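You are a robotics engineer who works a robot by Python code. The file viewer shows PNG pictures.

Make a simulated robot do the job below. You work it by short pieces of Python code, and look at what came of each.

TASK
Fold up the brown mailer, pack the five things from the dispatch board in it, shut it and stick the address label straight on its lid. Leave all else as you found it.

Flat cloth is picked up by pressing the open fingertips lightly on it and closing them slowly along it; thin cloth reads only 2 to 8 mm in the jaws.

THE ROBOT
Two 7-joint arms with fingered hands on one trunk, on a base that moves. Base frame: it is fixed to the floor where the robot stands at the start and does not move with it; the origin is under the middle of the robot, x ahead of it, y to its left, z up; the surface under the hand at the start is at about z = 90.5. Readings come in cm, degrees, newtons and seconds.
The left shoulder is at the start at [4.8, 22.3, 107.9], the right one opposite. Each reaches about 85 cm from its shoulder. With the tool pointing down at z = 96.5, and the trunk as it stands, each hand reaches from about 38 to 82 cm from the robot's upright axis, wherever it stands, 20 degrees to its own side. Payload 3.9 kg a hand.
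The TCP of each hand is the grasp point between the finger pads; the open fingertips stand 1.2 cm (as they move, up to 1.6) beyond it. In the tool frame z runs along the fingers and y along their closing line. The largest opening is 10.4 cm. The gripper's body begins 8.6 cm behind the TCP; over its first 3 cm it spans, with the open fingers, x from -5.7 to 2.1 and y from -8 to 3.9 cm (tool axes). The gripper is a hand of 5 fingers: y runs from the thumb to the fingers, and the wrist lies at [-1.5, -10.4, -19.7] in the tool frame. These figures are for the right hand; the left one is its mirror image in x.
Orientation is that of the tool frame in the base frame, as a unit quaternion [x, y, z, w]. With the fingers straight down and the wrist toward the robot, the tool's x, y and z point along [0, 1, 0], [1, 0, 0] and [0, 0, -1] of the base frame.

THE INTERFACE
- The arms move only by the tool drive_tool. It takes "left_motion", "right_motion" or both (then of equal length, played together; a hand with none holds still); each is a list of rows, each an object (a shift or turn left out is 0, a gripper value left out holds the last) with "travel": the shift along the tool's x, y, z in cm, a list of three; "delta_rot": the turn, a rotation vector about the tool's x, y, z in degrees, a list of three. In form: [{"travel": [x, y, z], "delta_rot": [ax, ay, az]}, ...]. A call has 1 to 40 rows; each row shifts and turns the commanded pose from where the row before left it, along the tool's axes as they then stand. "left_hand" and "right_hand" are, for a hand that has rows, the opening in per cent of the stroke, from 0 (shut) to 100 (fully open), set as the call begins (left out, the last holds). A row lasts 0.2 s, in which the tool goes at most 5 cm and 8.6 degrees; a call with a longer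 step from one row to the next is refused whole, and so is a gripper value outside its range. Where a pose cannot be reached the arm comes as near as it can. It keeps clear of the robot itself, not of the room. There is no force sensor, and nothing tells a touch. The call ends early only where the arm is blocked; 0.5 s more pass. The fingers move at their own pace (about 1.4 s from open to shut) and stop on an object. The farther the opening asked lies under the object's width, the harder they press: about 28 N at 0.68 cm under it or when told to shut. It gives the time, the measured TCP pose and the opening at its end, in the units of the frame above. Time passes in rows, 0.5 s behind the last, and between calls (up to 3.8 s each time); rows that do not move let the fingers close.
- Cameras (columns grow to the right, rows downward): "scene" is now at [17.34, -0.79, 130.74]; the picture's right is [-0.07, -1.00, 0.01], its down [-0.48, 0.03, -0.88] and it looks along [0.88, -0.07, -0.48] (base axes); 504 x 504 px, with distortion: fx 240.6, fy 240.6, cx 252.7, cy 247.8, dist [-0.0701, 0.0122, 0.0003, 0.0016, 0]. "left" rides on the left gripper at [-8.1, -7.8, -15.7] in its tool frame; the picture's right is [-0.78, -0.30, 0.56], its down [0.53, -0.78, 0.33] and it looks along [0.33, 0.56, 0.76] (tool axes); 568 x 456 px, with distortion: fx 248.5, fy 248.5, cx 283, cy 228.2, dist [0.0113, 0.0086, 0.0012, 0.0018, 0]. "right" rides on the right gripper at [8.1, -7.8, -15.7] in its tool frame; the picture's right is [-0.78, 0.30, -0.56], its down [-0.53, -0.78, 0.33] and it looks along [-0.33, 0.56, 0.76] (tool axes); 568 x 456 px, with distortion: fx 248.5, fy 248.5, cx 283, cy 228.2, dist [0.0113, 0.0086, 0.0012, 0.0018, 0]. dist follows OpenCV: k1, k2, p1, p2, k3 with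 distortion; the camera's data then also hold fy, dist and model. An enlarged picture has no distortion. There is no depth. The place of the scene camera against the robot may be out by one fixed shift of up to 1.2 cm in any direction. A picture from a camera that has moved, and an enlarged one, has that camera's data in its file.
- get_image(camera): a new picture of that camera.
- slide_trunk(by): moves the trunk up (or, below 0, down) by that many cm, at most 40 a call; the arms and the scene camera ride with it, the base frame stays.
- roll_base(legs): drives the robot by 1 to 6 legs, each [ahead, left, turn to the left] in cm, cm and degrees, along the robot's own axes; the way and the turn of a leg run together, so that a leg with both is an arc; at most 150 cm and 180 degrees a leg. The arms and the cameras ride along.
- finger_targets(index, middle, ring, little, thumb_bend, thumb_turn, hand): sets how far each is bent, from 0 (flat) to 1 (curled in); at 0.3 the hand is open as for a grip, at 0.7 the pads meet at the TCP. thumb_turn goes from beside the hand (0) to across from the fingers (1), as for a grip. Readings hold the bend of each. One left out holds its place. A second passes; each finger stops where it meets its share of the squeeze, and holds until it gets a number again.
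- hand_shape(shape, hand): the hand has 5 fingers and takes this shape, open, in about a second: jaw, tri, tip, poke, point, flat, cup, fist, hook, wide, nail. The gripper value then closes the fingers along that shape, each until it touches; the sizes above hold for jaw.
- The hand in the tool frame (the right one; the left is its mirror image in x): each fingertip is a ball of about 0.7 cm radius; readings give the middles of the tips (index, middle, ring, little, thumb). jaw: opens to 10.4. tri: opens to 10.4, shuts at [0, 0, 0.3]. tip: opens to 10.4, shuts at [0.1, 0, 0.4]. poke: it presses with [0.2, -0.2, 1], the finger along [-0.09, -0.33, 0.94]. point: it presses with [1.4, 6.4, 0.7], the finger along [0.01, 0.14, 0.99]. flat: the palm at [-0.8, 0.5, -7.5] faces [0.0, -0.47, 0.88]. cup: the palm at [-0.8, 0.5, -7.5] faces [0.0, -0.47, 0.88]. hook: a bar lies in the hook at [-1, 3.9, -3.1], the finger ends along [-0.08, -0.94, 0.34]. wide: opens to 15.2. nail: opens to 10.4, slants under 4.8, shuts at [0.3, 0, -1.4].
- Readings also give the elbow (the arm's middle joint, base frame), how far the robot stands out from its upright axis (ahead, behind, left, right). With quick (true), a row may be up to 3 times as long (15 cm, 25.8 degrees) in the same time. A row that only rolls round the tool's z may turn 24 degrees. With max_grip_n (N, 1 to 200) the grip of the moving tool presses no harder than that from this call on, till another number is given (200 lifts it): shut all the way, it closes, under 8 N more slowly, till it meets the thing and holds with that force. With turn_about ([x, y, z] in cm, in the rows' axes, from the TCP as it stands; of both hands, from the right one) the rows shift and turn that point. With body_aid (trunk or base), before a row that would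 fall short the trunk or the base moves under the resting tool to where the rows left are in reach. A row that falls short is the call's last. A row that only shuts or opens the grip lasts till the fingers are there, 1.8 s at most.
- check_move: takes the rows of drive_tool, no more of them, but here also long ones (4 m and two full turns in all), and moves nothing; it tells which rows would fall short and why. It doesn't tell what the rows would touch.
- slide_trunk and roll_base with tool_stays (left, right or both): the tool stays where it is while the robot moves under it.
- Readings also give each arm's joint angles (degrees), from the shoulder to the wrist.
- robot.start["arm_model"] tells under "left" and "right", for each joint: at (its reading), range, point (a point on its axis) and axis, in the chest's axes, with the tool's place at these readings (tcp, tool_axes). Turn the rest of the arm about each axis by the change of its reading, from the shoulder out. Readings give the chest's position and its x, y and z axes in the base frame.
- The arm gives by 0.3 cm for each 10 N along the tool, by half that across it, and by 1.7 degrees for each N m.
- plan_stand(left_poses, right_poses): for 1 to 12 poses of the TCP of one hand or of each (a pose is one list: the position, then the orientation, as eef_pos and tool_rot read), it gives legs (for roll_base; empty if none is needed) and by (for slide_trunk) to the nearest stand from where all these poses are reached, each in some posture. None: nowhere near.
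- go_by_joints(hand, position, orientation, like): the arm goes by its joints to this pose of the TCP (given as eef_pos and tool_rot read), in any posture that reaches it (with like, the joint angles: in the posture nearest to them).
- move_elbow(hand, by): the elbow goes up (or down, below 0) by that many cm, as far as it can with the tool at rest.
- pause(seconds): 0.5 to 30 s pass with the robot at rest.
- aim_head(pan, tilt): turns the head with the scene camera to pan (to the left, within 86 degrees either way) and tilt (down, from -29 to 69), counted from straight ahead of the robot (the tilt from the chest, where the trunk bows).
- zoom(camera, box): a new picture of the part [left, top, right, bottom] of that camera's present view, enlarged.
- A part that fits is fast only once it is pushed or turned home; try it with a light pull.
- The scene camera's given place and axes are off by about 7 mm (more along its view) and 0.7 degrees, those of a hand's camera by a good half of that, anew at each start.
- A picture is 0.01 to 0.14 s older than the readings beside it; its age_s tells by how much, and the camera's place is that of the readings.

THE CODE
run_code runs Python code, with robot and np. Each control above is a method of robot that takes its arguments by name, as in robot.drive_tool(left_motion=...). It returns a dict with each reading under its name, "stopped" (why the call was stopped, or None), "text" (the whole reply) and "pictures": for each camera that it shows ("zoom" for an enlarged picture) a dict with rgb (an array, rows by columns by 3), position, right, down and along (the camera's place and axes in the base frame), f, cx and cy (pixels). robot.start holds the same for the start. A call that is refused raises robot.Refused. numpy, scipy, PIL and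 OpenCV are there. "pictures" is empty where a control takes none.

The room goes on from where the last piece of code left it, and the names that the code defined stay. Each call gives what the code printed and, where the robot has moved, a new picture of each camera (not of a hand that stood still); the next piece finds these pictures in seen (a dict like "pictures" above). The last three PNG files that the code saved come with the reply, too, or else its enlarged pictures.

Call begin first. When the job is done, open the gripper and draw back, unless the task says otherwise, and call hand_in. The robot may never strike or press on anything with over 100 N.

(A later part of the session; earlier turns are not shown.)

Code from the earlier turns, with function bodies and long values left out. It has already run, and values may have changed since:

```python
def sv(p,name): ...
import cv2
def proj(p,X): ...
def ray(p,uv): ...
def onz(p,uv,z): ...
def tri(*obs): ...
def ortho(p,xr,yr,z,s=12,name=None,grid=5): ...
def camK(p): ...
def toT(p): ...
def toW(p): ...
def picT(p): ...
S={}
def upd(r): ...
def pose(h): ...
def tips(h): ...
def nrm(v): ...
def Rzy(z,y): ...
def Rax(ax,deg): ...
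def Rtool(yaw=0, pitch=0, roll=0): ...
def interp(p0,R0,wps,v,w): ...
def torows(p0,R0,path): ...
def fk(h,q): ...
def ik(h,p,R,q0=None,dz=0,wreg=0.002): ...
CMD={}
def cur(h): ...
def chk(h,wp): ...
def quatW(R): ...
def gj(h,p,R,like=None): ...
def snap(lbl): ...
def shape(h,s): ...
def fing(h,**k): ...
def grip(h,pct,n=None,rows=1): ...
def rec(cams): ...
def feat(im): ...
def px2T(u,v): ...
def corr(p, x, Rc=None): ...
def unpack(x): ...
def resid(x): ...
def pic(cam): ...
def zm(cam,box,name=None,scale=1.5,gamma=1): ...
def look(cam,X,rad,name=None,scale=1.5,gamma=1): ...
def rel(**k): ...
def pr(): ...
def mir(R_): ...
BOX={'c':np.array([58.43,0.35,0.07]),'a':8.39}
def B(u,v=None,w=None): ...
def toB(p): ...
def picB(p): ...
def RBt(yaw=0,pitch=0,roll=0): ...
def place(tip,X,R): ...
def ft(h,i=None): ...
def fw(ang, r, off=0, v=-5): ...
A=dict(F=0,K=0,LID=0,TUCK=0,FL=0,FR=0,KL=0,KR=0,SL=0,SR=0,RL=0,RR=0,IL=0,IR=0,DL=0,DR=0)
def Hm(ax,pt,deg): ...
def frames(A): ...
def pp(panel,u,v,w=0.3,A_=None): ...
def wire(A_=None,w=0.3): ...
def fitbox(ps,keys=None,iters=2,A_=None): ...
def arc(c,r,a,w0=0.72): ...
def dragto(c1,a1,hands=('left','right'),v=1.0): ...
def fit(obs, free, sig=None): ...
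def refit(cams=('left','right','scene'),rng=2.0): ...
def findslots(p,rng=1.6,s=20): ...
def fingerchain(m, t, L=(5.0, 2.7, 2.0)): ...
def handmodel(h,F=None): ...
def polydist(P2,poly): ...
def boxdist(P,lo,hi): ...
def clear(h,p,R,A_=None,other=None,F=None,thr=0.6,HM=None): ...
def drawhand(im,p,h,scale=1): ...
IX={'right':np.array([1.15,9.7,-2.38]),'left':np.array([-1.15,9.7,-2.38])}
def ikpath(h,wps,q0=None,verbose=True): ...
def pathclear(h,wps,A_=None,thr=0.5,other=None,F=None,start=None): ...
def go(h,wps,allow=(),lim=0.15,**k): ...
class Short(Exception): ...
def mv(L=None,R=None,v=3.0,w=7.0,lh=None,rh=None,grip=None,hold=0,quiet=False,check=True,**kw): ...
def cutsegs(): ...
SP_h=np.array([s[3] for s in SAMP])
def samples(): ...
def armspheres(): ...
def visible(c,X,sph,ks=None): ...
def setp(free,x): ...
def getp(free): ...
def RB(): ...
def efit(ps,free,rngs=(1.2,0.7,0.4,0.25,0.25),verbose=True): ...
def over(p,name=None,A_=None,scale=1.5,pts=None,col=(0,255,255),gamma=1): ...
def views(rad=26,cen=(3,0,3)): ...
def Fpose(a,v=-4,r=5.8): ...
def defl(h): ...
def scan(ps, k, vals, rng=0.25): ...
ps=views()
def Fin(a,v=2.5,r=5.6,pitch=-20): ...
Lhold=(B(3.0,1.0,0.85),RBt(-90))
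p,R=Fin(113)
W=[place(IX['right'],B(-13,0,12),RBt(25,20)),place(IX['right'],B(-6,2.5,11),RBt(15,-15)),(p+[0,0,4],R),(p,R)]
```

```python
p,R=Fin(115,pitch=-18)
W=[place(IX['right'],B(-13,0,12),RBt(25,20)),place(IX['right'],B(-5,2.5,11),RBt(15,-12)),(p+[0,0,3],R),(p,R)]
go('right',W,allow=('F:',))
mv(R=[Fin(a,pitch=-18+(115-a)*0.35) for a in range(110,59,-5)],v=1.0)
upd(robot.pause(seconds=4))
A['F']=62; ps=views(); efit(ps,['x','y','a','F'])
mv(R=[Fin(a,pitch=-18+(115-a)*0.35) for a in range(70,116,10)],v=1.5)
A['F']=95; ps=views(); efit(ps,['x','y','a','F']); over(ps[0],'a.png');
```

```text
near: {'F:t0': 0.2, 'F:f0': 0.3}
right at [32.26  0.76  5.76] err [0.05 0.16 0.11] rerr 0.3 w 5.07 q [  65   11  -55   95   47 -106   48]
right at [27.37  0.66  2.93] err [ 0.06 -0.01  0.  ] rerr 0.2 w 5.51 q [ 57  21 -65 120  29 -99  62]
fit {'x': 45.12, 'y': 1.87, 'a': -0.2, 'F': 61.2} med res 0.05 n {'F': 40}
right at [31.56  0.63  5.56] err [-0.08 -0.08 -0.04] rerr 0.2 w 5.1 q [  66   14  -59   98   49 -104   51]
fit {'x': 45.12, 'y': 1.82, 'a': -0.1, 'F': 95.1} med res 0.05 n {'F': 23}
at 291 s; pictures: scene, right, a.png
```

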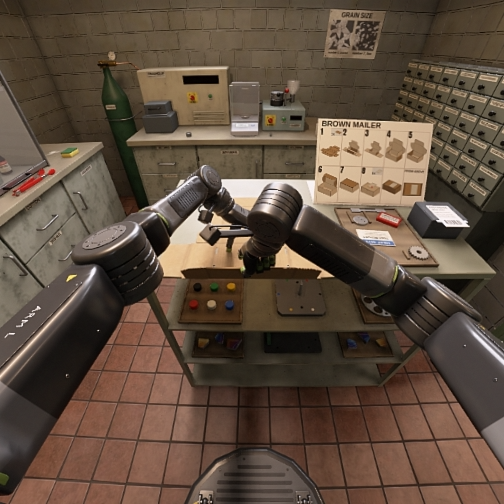

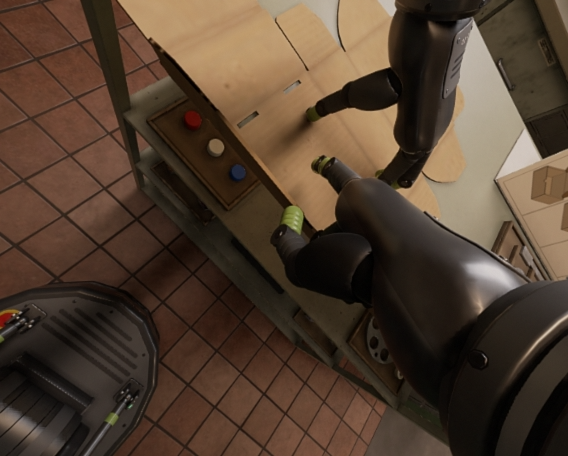

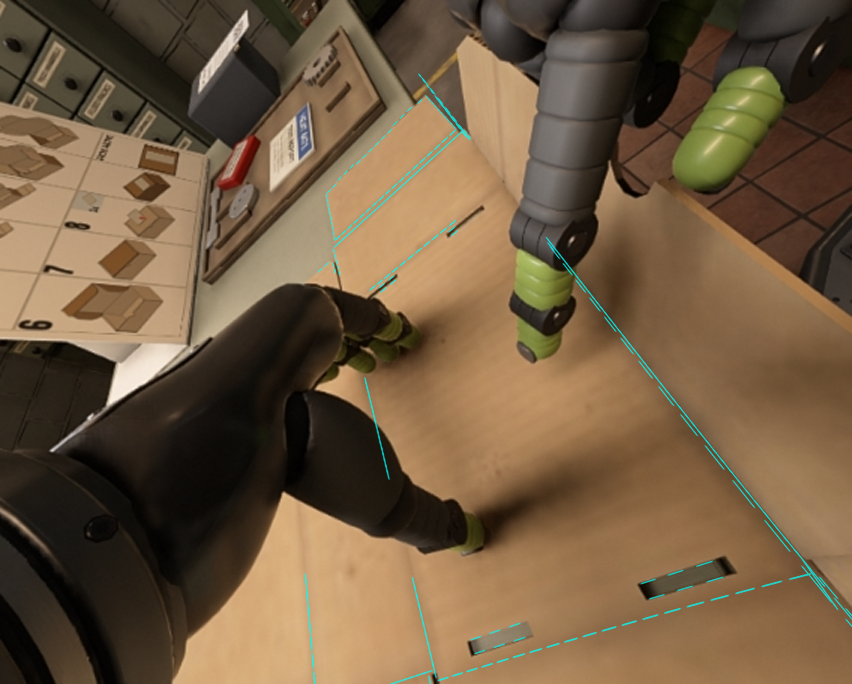

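```python
mv(R=(cur('right')[0]+[0,0,6],None),v=1.5)
ps=views(); print(scan(ps,'F',np.arange(55,112,3))); efit(ps,['x','y','a','F'],rngs=(0.6,0.3)); over(ps[0],'a.png');
```

```text
right at [31.74  0.67 11.7 ] err [ 0.1  -0.04  0.1 ] rerr 0.2 w 5.1 q [  79   16  -64   98   61 -103   56]
70.0
fit {'x': 45.16, 'y': 1.81, 'a': -0.1, 'F': 69.6} med res 0.04 n {'F': 64}
at 292 s; pictures: scene, right, a.png
```

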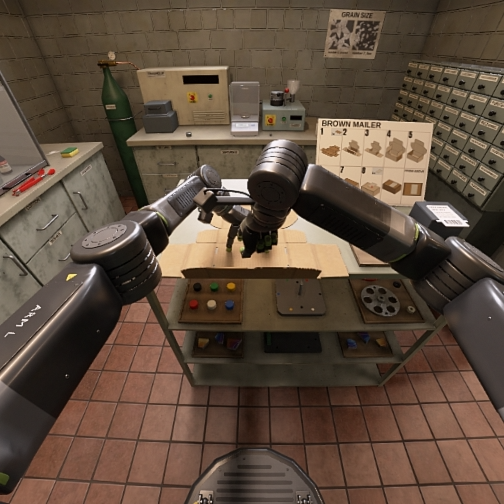

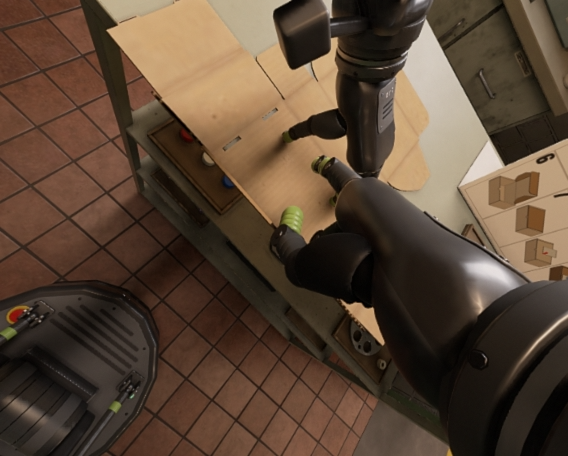

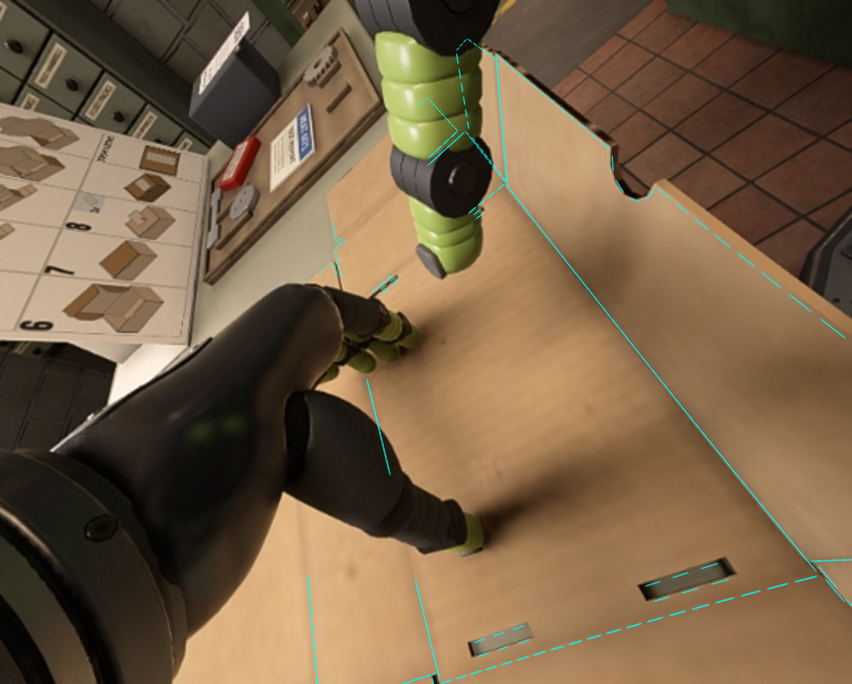

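```python
go('right',[place(IX['right'],B(-13,1,12),RBt(25,20)),place(IX['right'],B(-14,2.2,6),RBt(25,35)),Fpose(55,2.2,6)])
mv(R=[Fpose(a,2.2,6) for a in range(65,126,10)]+[Fpose(131,2.2,6)],v=1.5,quiet=True)
upd(robot.pause(seconds=2))
A['F']=128; ps=views(); efit(ps,['x','y','a','F'],rngs=(0.8,0.5,0.3))
mv(R=[Fpose(a,2.2,6) for a in range(125,54,-10)],v=1.5,quiet=True)
ps=views(); print(scan(ps[2:],'F',np.arange(75,112,3))); efit(ps,['x','y','a','F'],rngs=(0.6,0.3)); over(ps[2],'a.png');
```

```text
right at [28.69  0.06 -2.78] err [ 0.15 -0.12  0.06] rerr 0.2 w 5.1 q [ 46  37 -84 124 -21 -62  78]
fit {'x': 45.49, 'y': 1.83, 'a': -1.2, 'F': 123.8} med res 0.09 n {'F': 39}
93.0
fit {'x': 45.55, 'y': 1.81, 'a': -1.3, 'F': 91.5} med res 0.04 n {'F': 71}
at 301 s; pictures: scene, right, a.png
```

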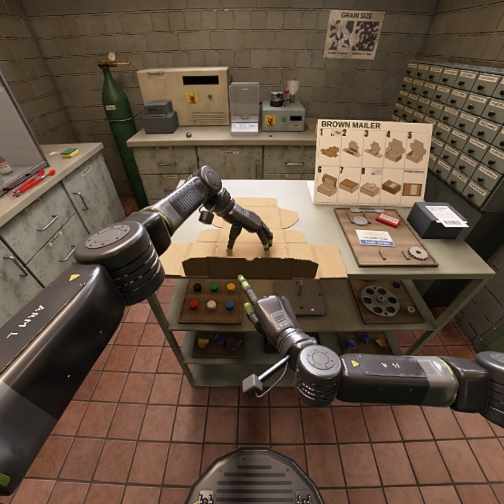

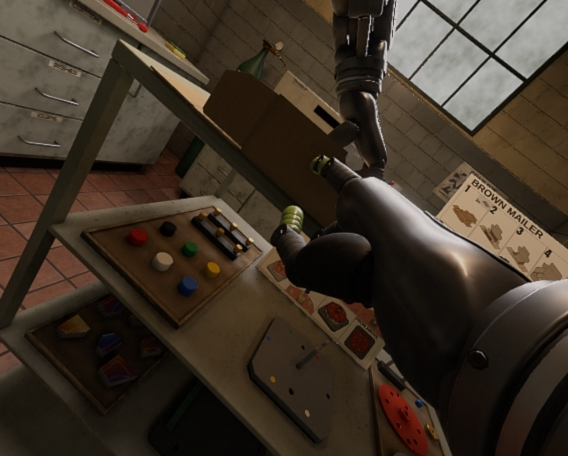

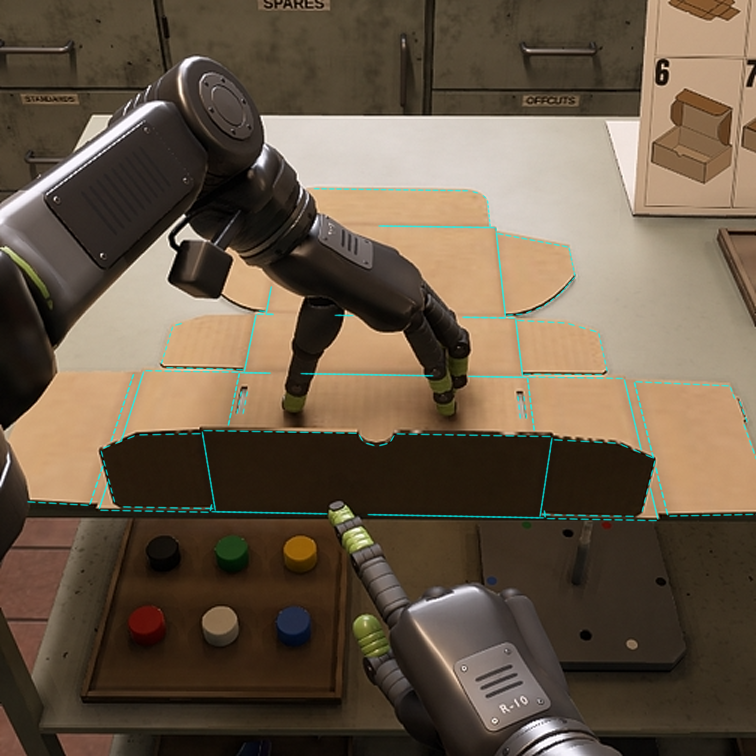

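```python
mv(L=(cur('left')[0]+[0,0,2],None),v=1,quiet=True)
go('left',[(cur('left')[0]+[0,2,9],None),([44,18,14],Rtool(-60))])
go('right',[place(IX['right'],B(-14,-4,7),RBt(30,35)),([34,-16,14],Rtool(30,20)),([42,-16,16],Rtool(20,5))])
r=upd(robot.roll_base(legs=[[11,0,0]])); CMD.clear(); print(S['robot x, y, heading'],toT(S['chest position']))
gj('left',[52,19,14],Rtool(-60),S['left_joint angles']); gj('right',[53,-15,16],Rtool(20,5),S['right_joint angles'])
shape('right','hook'); upd(robot.pause(seconds=1.5)); print(ft('right'))
HK=np.array([-1.0,3.6,-1.2])
def chain(t):
    # t: overall progress in degrees of the back wall
    e=min(t,34); return {'K':t,'LID':0.7*e,'TUCK':0.2*e}
def Kpose(t,yaw=0,v=-1):
    A_=chain(t); tot=sum(A_.values()); r=4.7-1.3*min(1,tot/70)
    return place(HK,pp('TUCK',27.75+r,v,-0.78,A_),RBt(yaw,max(0,tot-70)*0.45))
c0=BOX['c'].copy(); BOX['c'][0]=43
Q,e=ikpath('right',[Kpose(t) for t in range(0,126,5)]); print(Q[::3])
for t in (3,10,20,40,60,90,125): print(t,Kpose(t)[0],clear('right',*Kpose(t),chain(t),other=False,thr=0.3))
BOX['c']=c0
```

```text
left at [43.85 17.87 14.15] err [-0.15 -0.13  0.15] rerr 0.2 w 9.45 q [ 96  41 -86  75 108 -64 -28]
right at [ 42.1  -16.13  15.96] err [ 0.1  -0.13 -0.04] rerr 0.2 w 5.07 q [ 98  47 -86 100  72 -62  37]
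[12.54, 47.41, -15.7] [-4.97  0.73 27.98]
left [51.92 19.02 14.1 ] [ 94.  47. -83.  84. 105. -65. -25.]
right [ 52.9  -14.96  16.01] [ 96.  46. -84. 100.  70. -64.  39.]
[[ 0.79  3.43 -1.71]
 [-1.16  3.67 -0.95]
 [-2.71  3.22 -1.56]
 [-4.7   2.22 -2.97]
 [ 5.02  4.86 -4.2 ]]
right ik worst 3.39 qmin [  81.  -16. -119.    7.   42. -114.   30.] qmax [122.  18. -88. 139.  70. -45. 159.]
[[  81.49  -15.28  -89.26    7.32   65.13  -44.68   33.8 ]
 [  90.78  -16.3   -87.59    7.29   69.52  -55.4    30.28]
 [  98.93    1.07  -89.37   47.39   66.75  -70.88   51.14]
 [ 103.61    9.38  -88.98   70.     64.94  -78.33   63.95]
 [ 106.65   15.08  -89.33   90.33   59.42  -83.73   77.73]
 [ 108.59   17.53  -89.98  107.66   53.89  -90.94   90.74]
 [ 109.08   16.07  -91.98  122.32   48.14 -100.51  103.85]
 [ 107.3     9.67  -96.84  133.39   41.71 -113.02  117.42]
 [ 119.74   -7.93 -114.3   138.92   48.99 -114.    148.46]]
3 [71.74  1.17  0.13] {'TUCK:f0': -0.8, 'TUCK:f1': -0.5, 'TUCK:f2': -0.8, 'TUCK:t0': -0.8, 'TUCK:t1': -0.4, 'TUCK:t2': -0.8, 'TUCK:t3': 0.1, 'table:t1': 0.3}
10 [70.86  1.19  4.77] {'TUCK:f0': -0.6, 'TUCK:f1': -0.4, 'TUCK:f2': -0.7, 'TUCK:t0': -0.6, 'TUCK:t1': 0.0, 'TUCK:t2': -0.6}
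20 [68.12  1.25 10.79] {'TUCK:f0': -0.2, 'TUCK:f1': 0.1, 'TUCK:f2': -0.4, 'TUCK:f3': 0.0, 'TUCK:t0': -0.4, 'TUCK:t2': -0.5, 'TUCK:t3': 0.0, 'TUCK:t4': -0.2}
40 [59.91  1.44 18.71] {'TUCK:f3': -0.5, 'TUCK:t0': -0.3, 'TUCK:t1': 0.2, 'TUCK:t2': -0.4, 'TUCK:t3': -0.7, 'TUCK:t4': -0.6, 'TUCK:th': 0.0}
60 [52.59  1.6  21.61] {'TUCK:f3': -0.0, 'TUCK:t0': -0.2, 'TUCK:t1': 0.2, 'TUCK:t2': -0.4, 'TUCK:t3': -0.7, 'TUCK:t4': -0.5, 'TUCK:th': -0.4}
90 [40.72  1.87 20.77] {'TUCK:t0': -0.0, 'TUCK:t1': 0.1, 'TUCK:t2': -0.3, 'TUCK:t3': -0.7, 'TUCK:t4': -0.0, 'TUCK:th': -0.0}
125 [29.44  2.12 12.26] {'TUCK:t0': 0.1, 'TUCK:t1': 0.0, 'TUCK:t2': -0.1, 'TUCK:t3': -0.4}
at 315 s; pictures: scene, right, left
```

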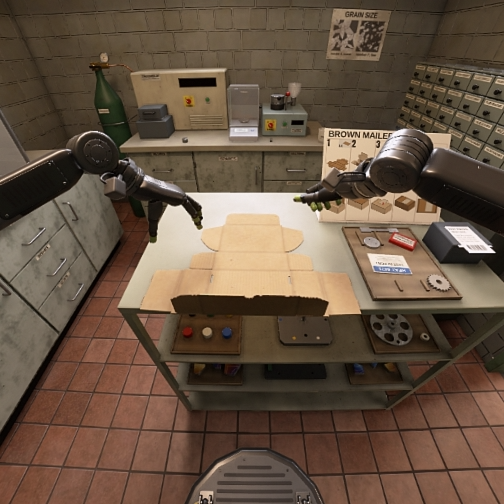

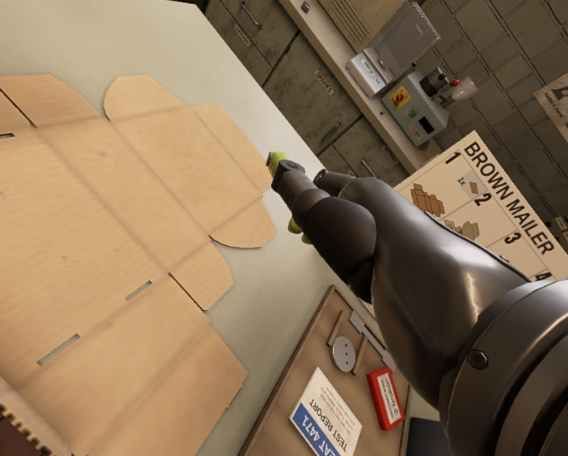

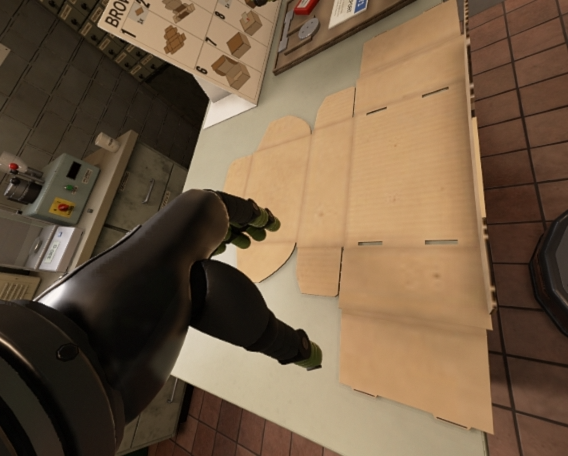

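```python
fing('right',little=0.05,thumb_bend=0.0,thumb_turn=0.0); upd(robot.pause(seconds=1.5)); print(ft('right'))
r=upd(robot.roll_base(legs=[[5,0,0]])); CMD.clear(); print(S['robot x, y, heading'],toT(S['chest position']))
gj('left',[54,19,14],Rtool(-70),S['left_joint angles']); gj('right',[60,-15,16],Rtool(10,0),S['right_joint angles'])
ps=views(); efit(ps,['x','y','a','F'])
Rs=RBt(-90)@Rax([0,1,0],18); print(Rs)
def Lsee(u,w): return place([-0.3,0,0.4],B(u,2,w),Rs)
print(clear('left',*Lsee(-5.6,1.3)))
W=[Lsee(-1,11),Lsee(-3,4),Lsee(-4.5,1.5),Lsee(-5.6,1.5)]; print(pathclear('left',W)); ikpath('left',W+[Lsee(-8.5,0.3)])
print((Lsee(-5.6,1.3)[0]+ft('left')@Rs.T-BOX['c'])@RB())
```

```text
[[ 0.79  3.43 -1.71]
 [-1.16  3.67 -0.95]
 [-2.71  3.22 -1.56]
 [-5.17  6.4  -2.69]
 [10.75 -4.61 -9.01]]
[18.06, 45.86, -15.7] [ 0.23  0.79 28.38]
left [53.86 19.13 13.98] [ 90.  49. -77.  88. 108. -70. -33.]
right [ 59.91 -15.13  16.02] [ 97.  40. -84.  92.  69. -72.  45.]
fit {'x': 45.6, 'y': 1.83, 'a': -1.1, 'F': 90.3} med res 0.07 n {'F': 47}
[[ 0.95 -0.02  0.31]
 [-0.02 -1.   -0.01]
 [ 0.31  0.   -0.95]]
{'BASE:t0': 0.2, 'BASE:t4': 0.4, 'F:f0': -0.8, 'F:f1': -0.3, 'F:t0': -0.6, 'F:t4': -0.3, 'F:th': -1.0}
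{'F:f0': -0.9, 'BASE:t0': 0.4, 'F:th': -1.0, 'F:f1': -0.2, 'F:t0': -0.6, 'F:t4': -0.3}
left ik worst 0.0 qmin [ 73.  40. -87. 115.  61. -58. -22.] qmax [ 87.  44. -80. 129.  85. -51.  -9.]
[[-5.9  -3.43  1.25]
 [-4.21 -3.38  1.72]
 [-2.83 -3.46  2.57]
 [-1.88 -3.22  4.58]
 [-5.36  7.56  1.45]]
at 322 s; pictures: scene, right, left, 500_zoom.png
```

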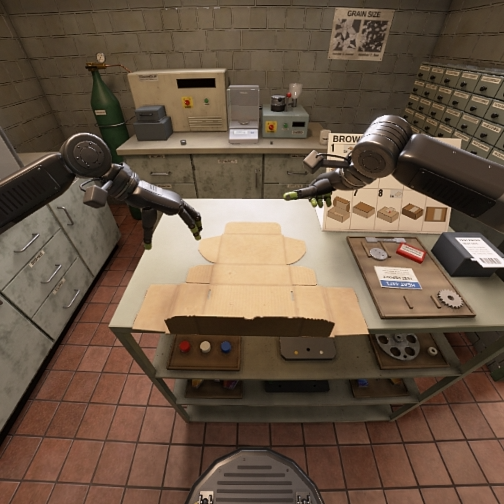

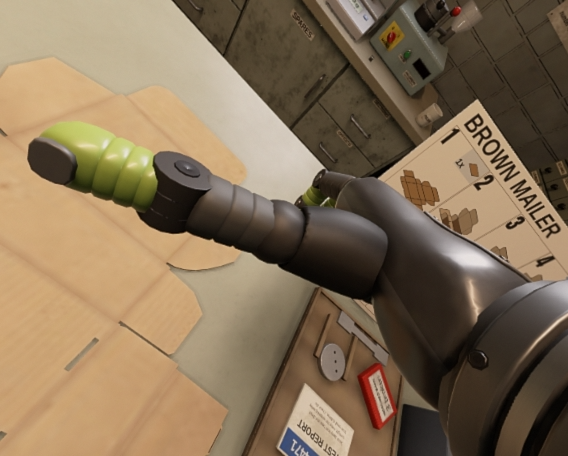

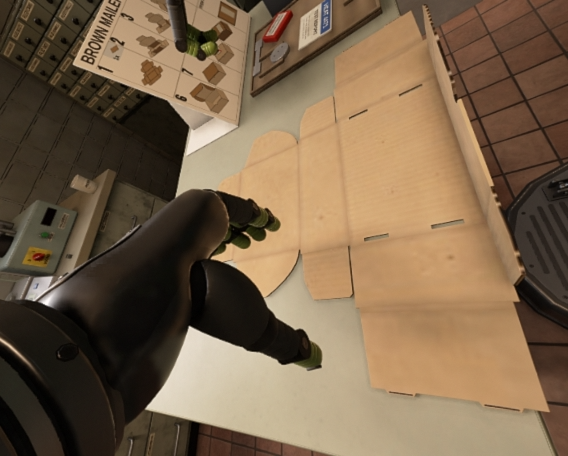

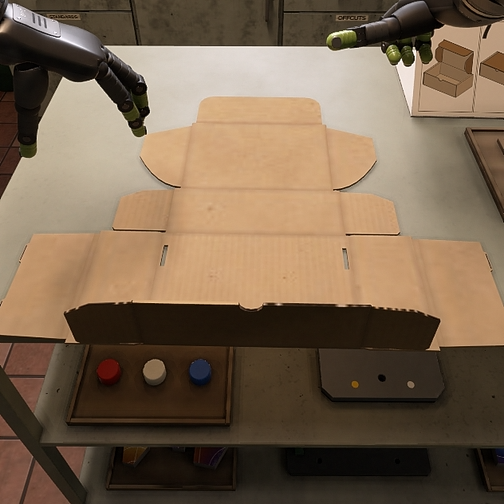

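```python
fing('right',thumb_bend=0.55,thumb_turn=0.0)
shape('left','tip'); grip('left',90); upd(robot.pause(seconds=1)); print(ft('right'),ft('left'))
Rs=RBt(-90)@Rax([0,1,0],-15)
tm=ft('left')[[0,4]].mean(0)
def Lsee(u,w): return place(tm,B(u,2,w),Rs)
print(clear('left',*Lsee(-5.9,1.3)))
W=[Lsee(-1,11),Lsee(-3,4),Lsee(-4.5,1.4),Lsee(-5.9,1.4)]; print(pathclear('left',W)); ikpath('left',W+[Lsee(-8.5,0.3)])
go('left',W,allow=('F:t',))
dragto([43,1.9],-0.3,hands=('left',),v=0.5)
ps=views(); efit(ps,['x','y','a','F']); print(toB(tips('left')[[0,4]])); over(ps[2],'a.png');
```

```text
[[ 0.79  3.43 -1.71]
 [-1.16  3.67 -0.95]
 [-2.71  3.22 -1.56]
 [-5.35  7.38 -3.29]
 [ 9.81  0.22 -7.23]] [[-0.02  5.3   0.43]
 [ 0.85 -0.39 -4.73]
 [ 2.57 -0.62 -5.48]
 [ 3.52 -0.83 -6.14]
 [-0.01 -5.34  0.26]]
{'BASE:t0': 0.2, 'BASE:t4': 0.3, 'F:f0': 0.4, 'F:t0': 0.1, 'F:t4': 0.1, 'F:th': 0.5}
{'BASE:t0': 0.3, 'BASE:t4': 0.4, 'F:f0': 0.4, 'F:t0': 0.1, 'F:t4': 0.1, 'F:th': 0.5}
left ik worst 0.0 qmin [ 75.  30. -85.  88. 106. -75. -33.] qmax [ 86.  37. -79. 105. 117. -61. -27.]
  near: {'BASE:t0': 0.3, 'BASE:t4': 0.4, 'F:f0': 0.4, 'F:t0': 0.1, 'F:t4': 0.1, 'F:th': 0.5}
left at [39.71  3.93  1.7 ] err [-0.13  0.01 -0.1 ] rerr 0.2 w 9.5 q [ 76  36 -83 100 108 -64 -30]
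left at [37.24  3.91  1.82] err [ 0.02 -0.    0.02] rerr 0.2 w 9.5 q [ 76  38 -85 106 106 -61 -26]
fit {'x': 43.36, 'y': 1.93, 'a': 0.1, 'F': 88.1} med res 0.06 n {'F': 60}
[[-6.31 -3.31  1.33]
 [-6.14  7.33  1.51]]
at 331 s; pictures: scene, right, left, a.png
```

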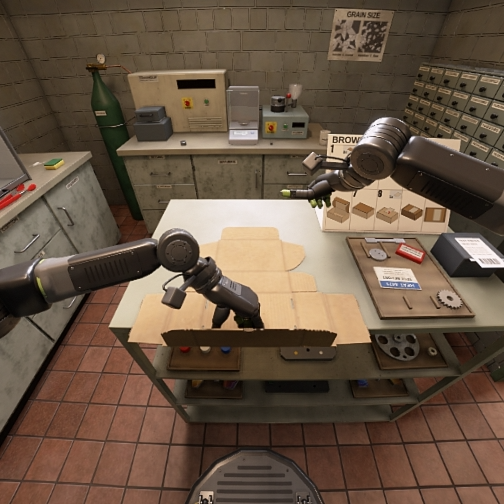

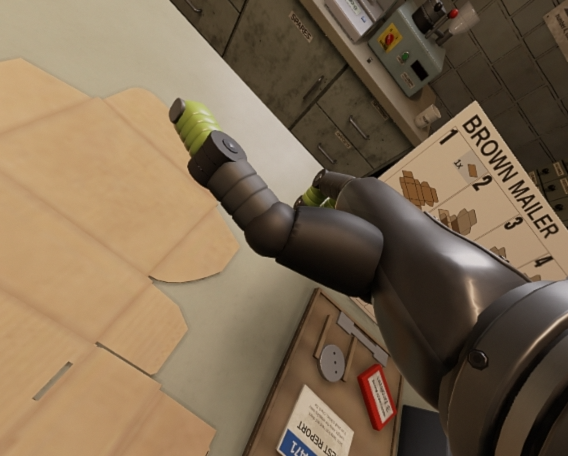

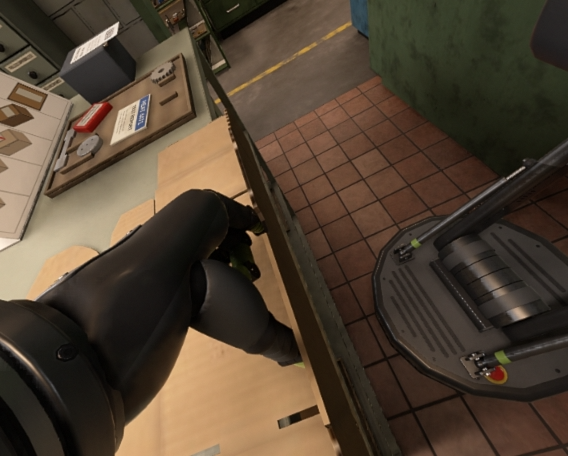

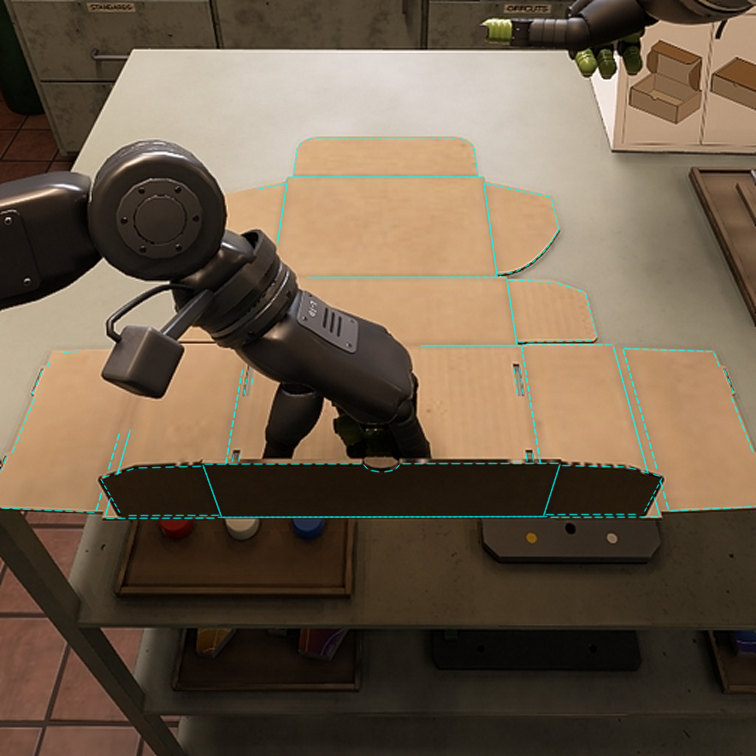

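```python
RH=RBt(0,0)
W=[place(HK,B(30,-4,12),RH),place(HK,B(35.8,-1,7),RH),place(HK,B(35.8,-1,1.4),RH)]
go('right',W,allow=('table','TUCK'))
mv(L=Lsee(-5.7,1.3),v=0.5,quiet=True)
mv(L=Lsee(-5.8,0.45),v=0.2)
ps=views(30,(10,0,3))
BOX['p']=-10; BOX['c'][2]=0.07+0.53; A['K']=-4; A['LID']=-2
efit(ps,['x','y','z','a','p','K','LID'],rngs=(2,1.2,0.7,0.4,0.25)); over(ps[2],'a.png'); over(ps[1],'b.png'); print(pp('TUCK',34.25,0,0))
```

```text
near: {'table:t1': 0.4}
Traceback (most recent call last):
  File "code59", line 4, in <module>
    go('right',W,allow=('table','TUCK'))
    ~~^^^^^^^^^^^^^^^^^^^^^^^^^^^^^^^^^^
  File "code42", line 14, in go
    return mv(**{'L' if h=='left' else 'R':wps},**k)
  File "code43", line 19, in mv
    if 'fall short' in t: raise Short('precheck (rows from %d of %d): '%(i,n)+t.split('fingertips')[0])
                          ^^^^^^^^^^^^^^^^^^^^^^^^^^^^^^^^^^^^^^^^^^^^^^^^^^^^^^^^^^^^^^^^^^^^^^^^^^^^^
Short: precheck (rows from 0 of 11): right hand would fall short: row 9, 11 (row 9: joint 4 at its end (1 is at the shoulder); short by 2.2 cm and 0.0 degrees; the last pose is in reach with the trunk moved by -10.0 cm; with body_aid the robot looks for a place from which the rows are in reach)
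right
at 331 s; pictures: scene
```

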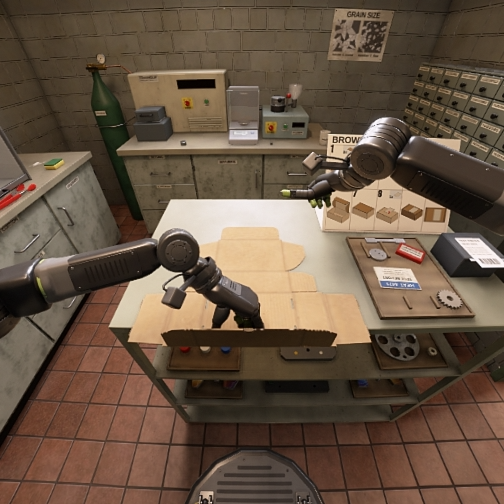

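```python
mv(L=Lsee(-4.5,2.5),v=1,quiet=True)
cl,cr=cur('left'),cur('right')
r=upd(robot.slide_trunk(by=-9,tool_stays='both')); CMD.clear(); print(toT(S['chest position']))
gj('left',*cl,S['left_joint angles']); gj('right',*cr,S['right_joint angles'])
W=[place(HK,B(30,-4,12),RH),place(HK,B(35.8,-3,7),RH),place(HK,B(35.8,-3,1.4),RH)]
go('right',W,allow=('table','TUCK'))
mv(L=Lsee(-5.7,1.3),v=0.5,quiet=True)
mv(L=Lsee(-5.8,0.45),v=0.2)
ps=views(30,(10,0,3))
BOX['p']=-10; BOX['c'][2]=0.07+0.53; A['K']=-4; A['LID']=-2
efit(ps,['x','y','z','a','p','K','LID'],rngs=(2,1.2,0.7,0.4,0.25)); over(ps[2],'a.png'); over(ps[1],'b.png'); print(pp('TUCK',34.25,0,0))
```

```text
[ 2.65  0.64 19.42]
left [39.03  3.91  2.86] [ 88.  38. -74. 109. 113. -72. -17.]
right [ 59.9  -14.92  16.03] [109.  39. -77.  92.  75. -83.  43.]
  near: {'table:t1': 0.4}
right at [75.46  0.19  0.03] err [-0.11  0.19 -0.24] rerr 0.2 w 9.57 q [ 96  -4 -83  32  61 -63  40]
left at [37.68  3.84  1.07] err [ 0.02 -0.06  0.22] rerr 0.2 w 9.5 q [ 87  38 -75 112 110 -70 -16]
fit {'x': 43.16, 'y': 1.94, 'z': 0.39, 'a': -0.1, 'p': -3.0, 'K': -0.1, 'LID': 6.9} med res 0.03 n {'K': 0, 'LID': 0}
[77.12  1.87  4.56]
at 341 s; pictures: scene, right, left, a.png, b.png
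```

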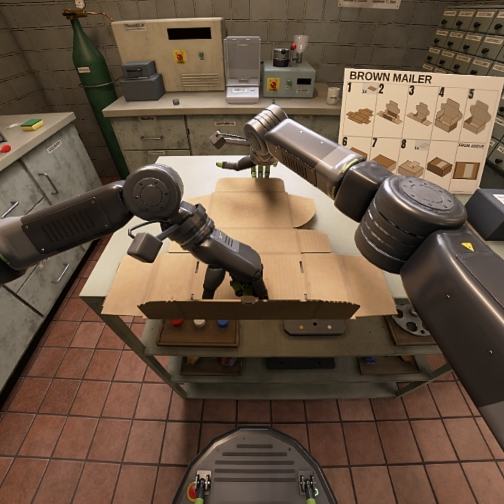

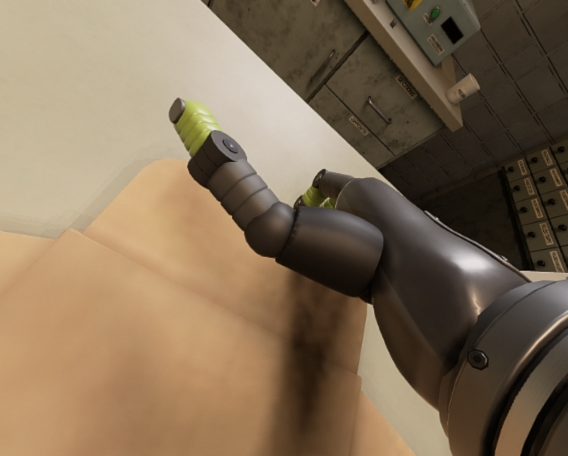

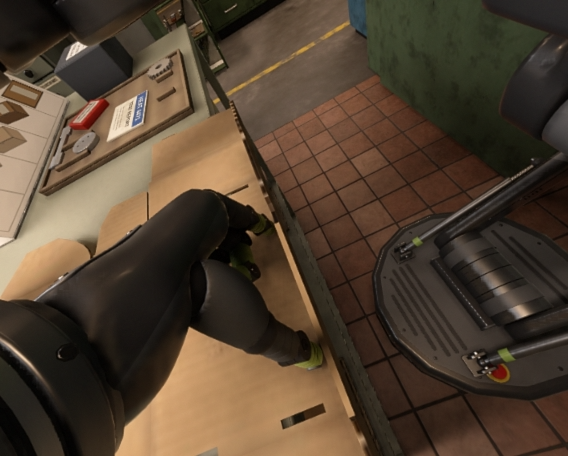

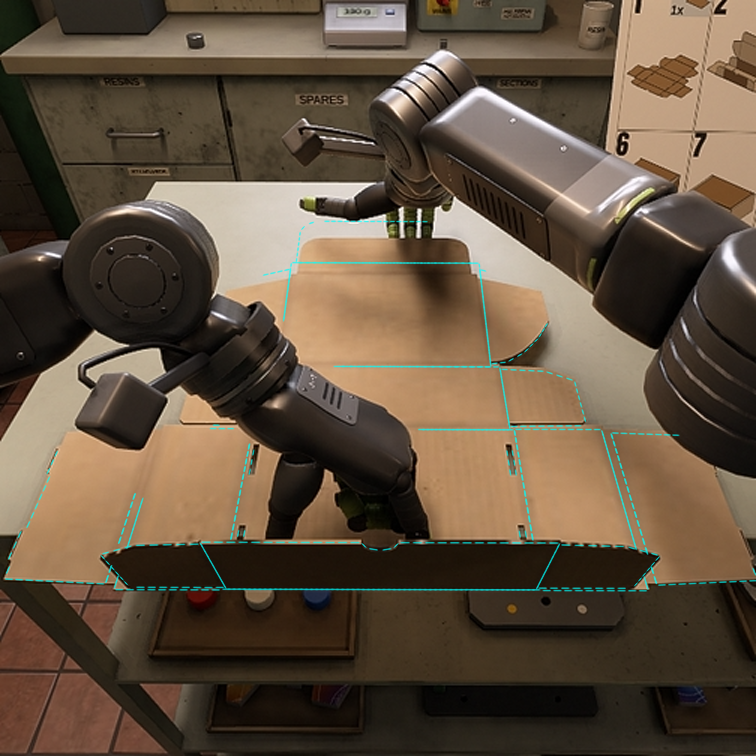

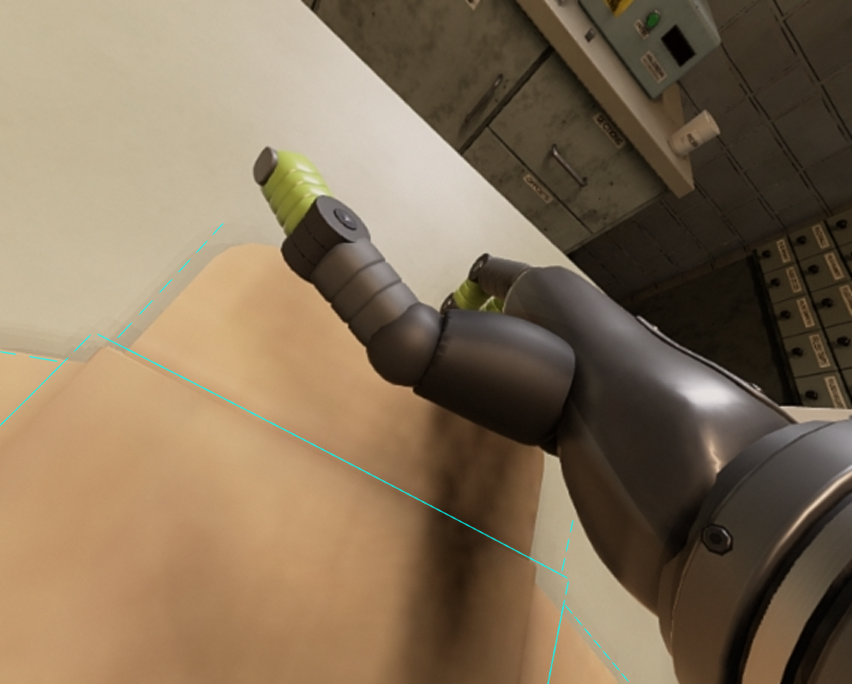

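```python
cl=cur('left'); mv(L=(cl[0]+[0,0,-0.35],None),v=0.2)
ps=views(30,(10,0,3))
BOX['p']=-8; BOX['c'][2]=0.5; A['K']=-1; A['LID']=-1
efit(ps,['x','y','z','a','p','K'],rngs=(2,1.2,0.7,0.4,0.25)); over(ps[2],'a.png'); over(ps[1],'b.png'); print(pp('TUCK',34.25,0,0),tips('right'))
```

```text
left at [37.76  3.67  0.65] err [ 0.1  -0.23  0.15] rerr 0.4 w 9.52 q [ 86  38 -75 112 110 -70 -16]
fit {'x': 43.05, 'y': 2.0, 'z': 0.9, 'a': -0.1, 'p': -10.7, 'K': -0.3} med res 0.02 n {'K': 0}
[76.79  1.96  6.73] [[78.88  0.85  1.88]
 [79.13 -1.1   1.12]
 [78.69 -2.65  1.73]
 [82.85 -5.28  3.46]
 [75.6   9.88  7.49]]
at 342 s; pictures: scene, left, a.png, b.png
```

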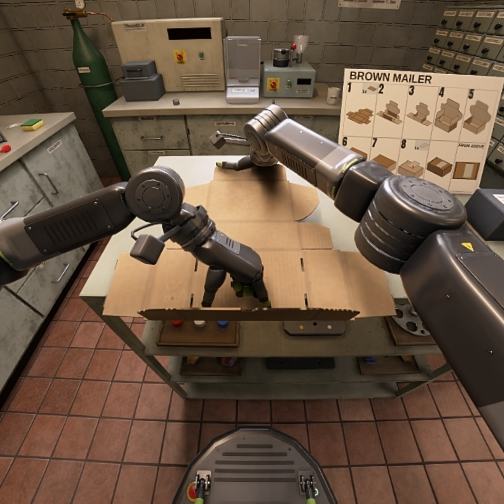

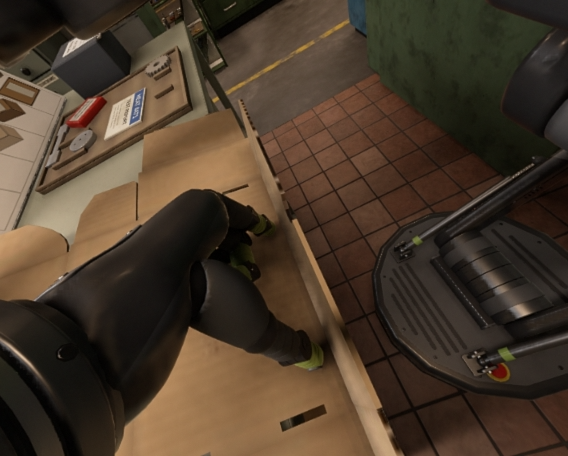

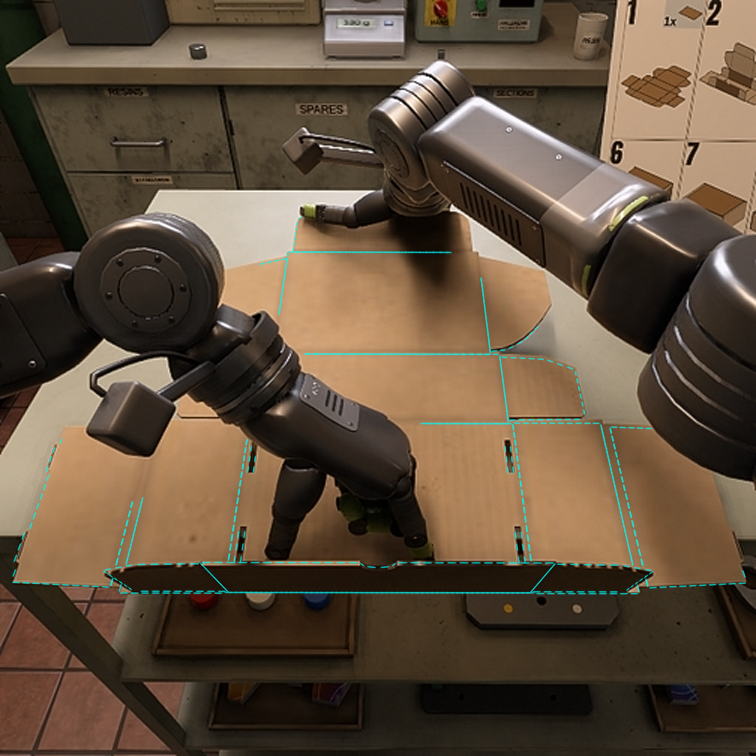

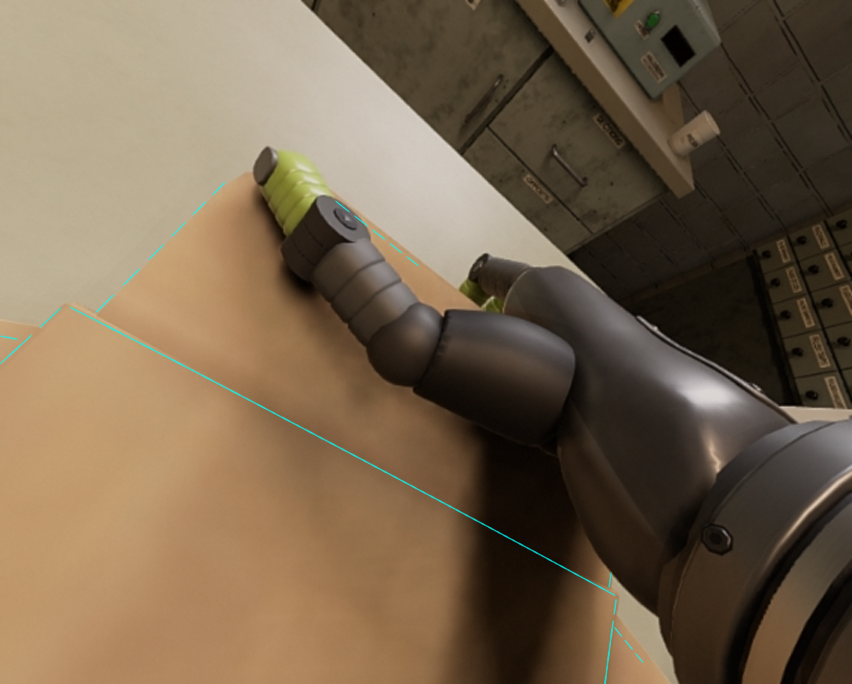

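```python
mv(R=[place(HK,[78.5,-1,4.2],RH),place(HK,[75.6,-1,4.6],RH)],v=0.8)
cl=cur('left'); mv(L=[(cl[0]+[0,0,1.3],None),(cl[0]+[1.5,0,3],None)],v=0.25)
ps=views(30,(10,0,3))
BOX['p']=0; BOX['c'][2]=0.07; A['K']=8; A['LID']=5; A['TUCK']=1
efit(ps,['x','y','z','a','p','K','LID'],rngs=(2,1.2,0.7,0.4,0.25)); over(ps[2],'a.png'); print(pp('TUCK',34.25,0,0),tips('right'))
```

```text
right at [71.88 -0.16  3.21] err [-0.12 -0.15 -0.19] rerr 0.1 w 9.57 q [ 99   4 -85  51  61 -70  50]
left at [39.11  3.95  3.48] err [-0.06  0.05 -0.02] rerr 0.3 w 9.25 q [ 88  37 -73 108 113 -73 -17]
fit {'x': 42.19, 'y': 2.06, 'z': 0.75, 'a': -1.0, 'p': -8.8, 'K': 0.1, 'LID': 0.5} med res 0.03 n {'K': 0, 'LID': 0}
[75.98  1.45  6.3 ] [[75.33  0.68  4.91]
 [75.58 -1.27  4.14]
 [75.14 -2.82  4.75]
 [79.31 -5.45  6.47]
 [72.06  9.7  10.53]]
at 348 s; pictures: scene, right, left, a.png
```

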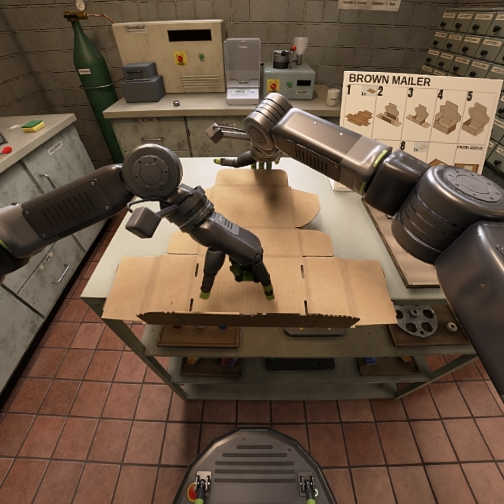

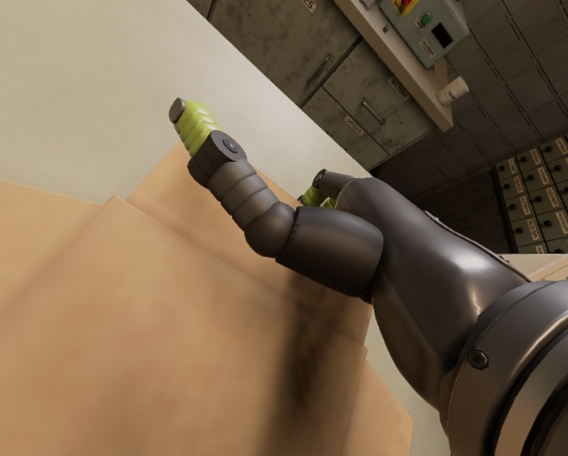

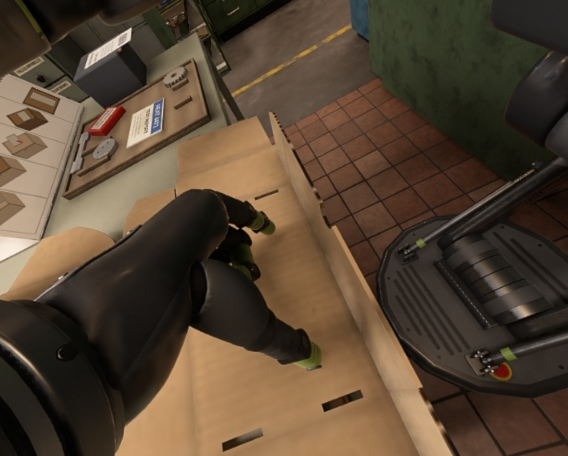

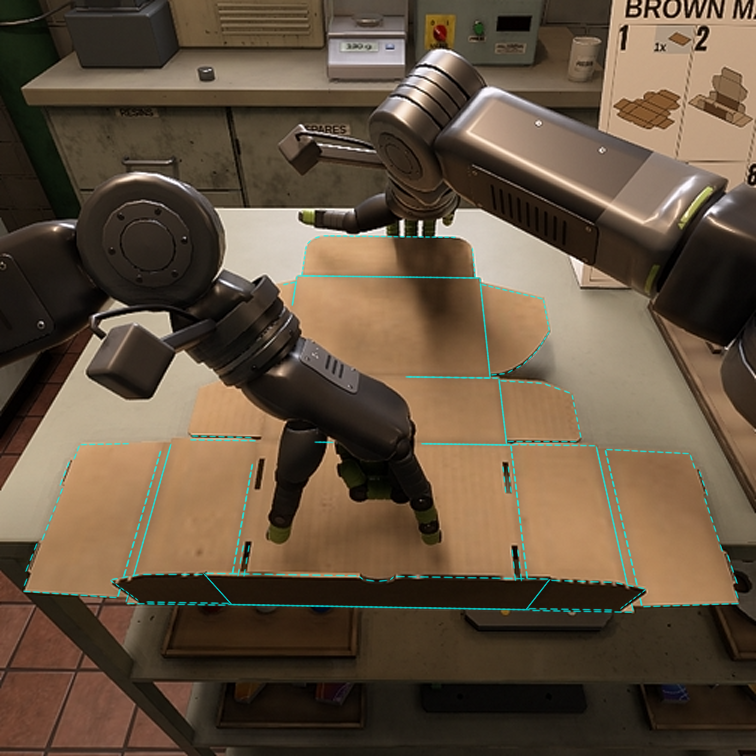

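```python
c0=BOX['c'].copy()
go('left',[(cur('left')[0]+[2,2,9],RB()@Rtool(-90)),([44.5,21,10],Rtool(-90))],allow=('F:',))
shape('left','jaw'); grip('left',72); upd(robot.pause(seconds=1)); print(ft('left'))
ps=views(30,(10,0,3)); efit(ps,['x','y','z','a','p','K'],rngs=(1,0.5,0.3)); print(pp('TUCK',34.25,0,0))
xc,yc,ac=BOX['c'][0],BOX['c'][1],BOX['a']
mv(L=([xc+2,yc+19.3,3.4],Rtool(-90+ac)))
mv(L=([xc+2,yc+19.3,0.95],None),v=0.3)
BOX['p']=0; BOX['c'][2]=0.07; A['K']=9; A['LID']=4; A['TUCK']=1
ps=views(30,(10,0,3)); efit(ps,['x','y','z','a','p','K','LID'],rngs=(1.5,1,0.5,0.3)); over(ps[2],'a.png'); print(pp('TUCK',34.25,0,0),tips('right'))
```

```text
left at [44.44 21.04 10.11] err [-0.06  0.04  0.11] rerr 0.3 w 9.25 q [ 94  60 -65 105 119 -84 -40]
[[-0.6   4.45  0.4 ]
 [ 1.08  4.55  0.36]
 [ 2.79  4.56  0.06]
 [ 4.35  4.6  -1.32]
 [-0.05 -4.63  0.39]]
fit {'x': 42.03, 'y': 2.07, 'z': 0.68, 'a': -0.9, 'p': -8.6, 'K': 0.6} med res 0.03 n {'K': 0}
[75.8   1.52  6.36]
left at [43.96 21.42  3.33] err [-0.07  0.05 -0.07] rerr 0.3 w 7.44 q [ 85  62 -67 109 115 -77 -45]
left at [43.98 21.38  1.35] err [-0.04  0.    0.4 ] rerr 0.6 w 7.42 q [ 82  63 -67 109 114 -75 -47]
fit {'x': 42.04, 'y': 2.03, 'z': 0.25, 'a': -0.8, 'p': 0.5, 'K': 8.7, 'LID': 5.3} med res 0.03 n {'K': 0, 'LID': 0}
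[75.66  1.56  6.04] [[75.31  0.81  4.94]
 [75.55 -1.14  4.19]
 [75.11 -2.69  4.8 ]
 [79.28 -5.31  6.53]
 [72.03  9.85 10.54]]
at 357 s; pictures: scene, left, a.png
```

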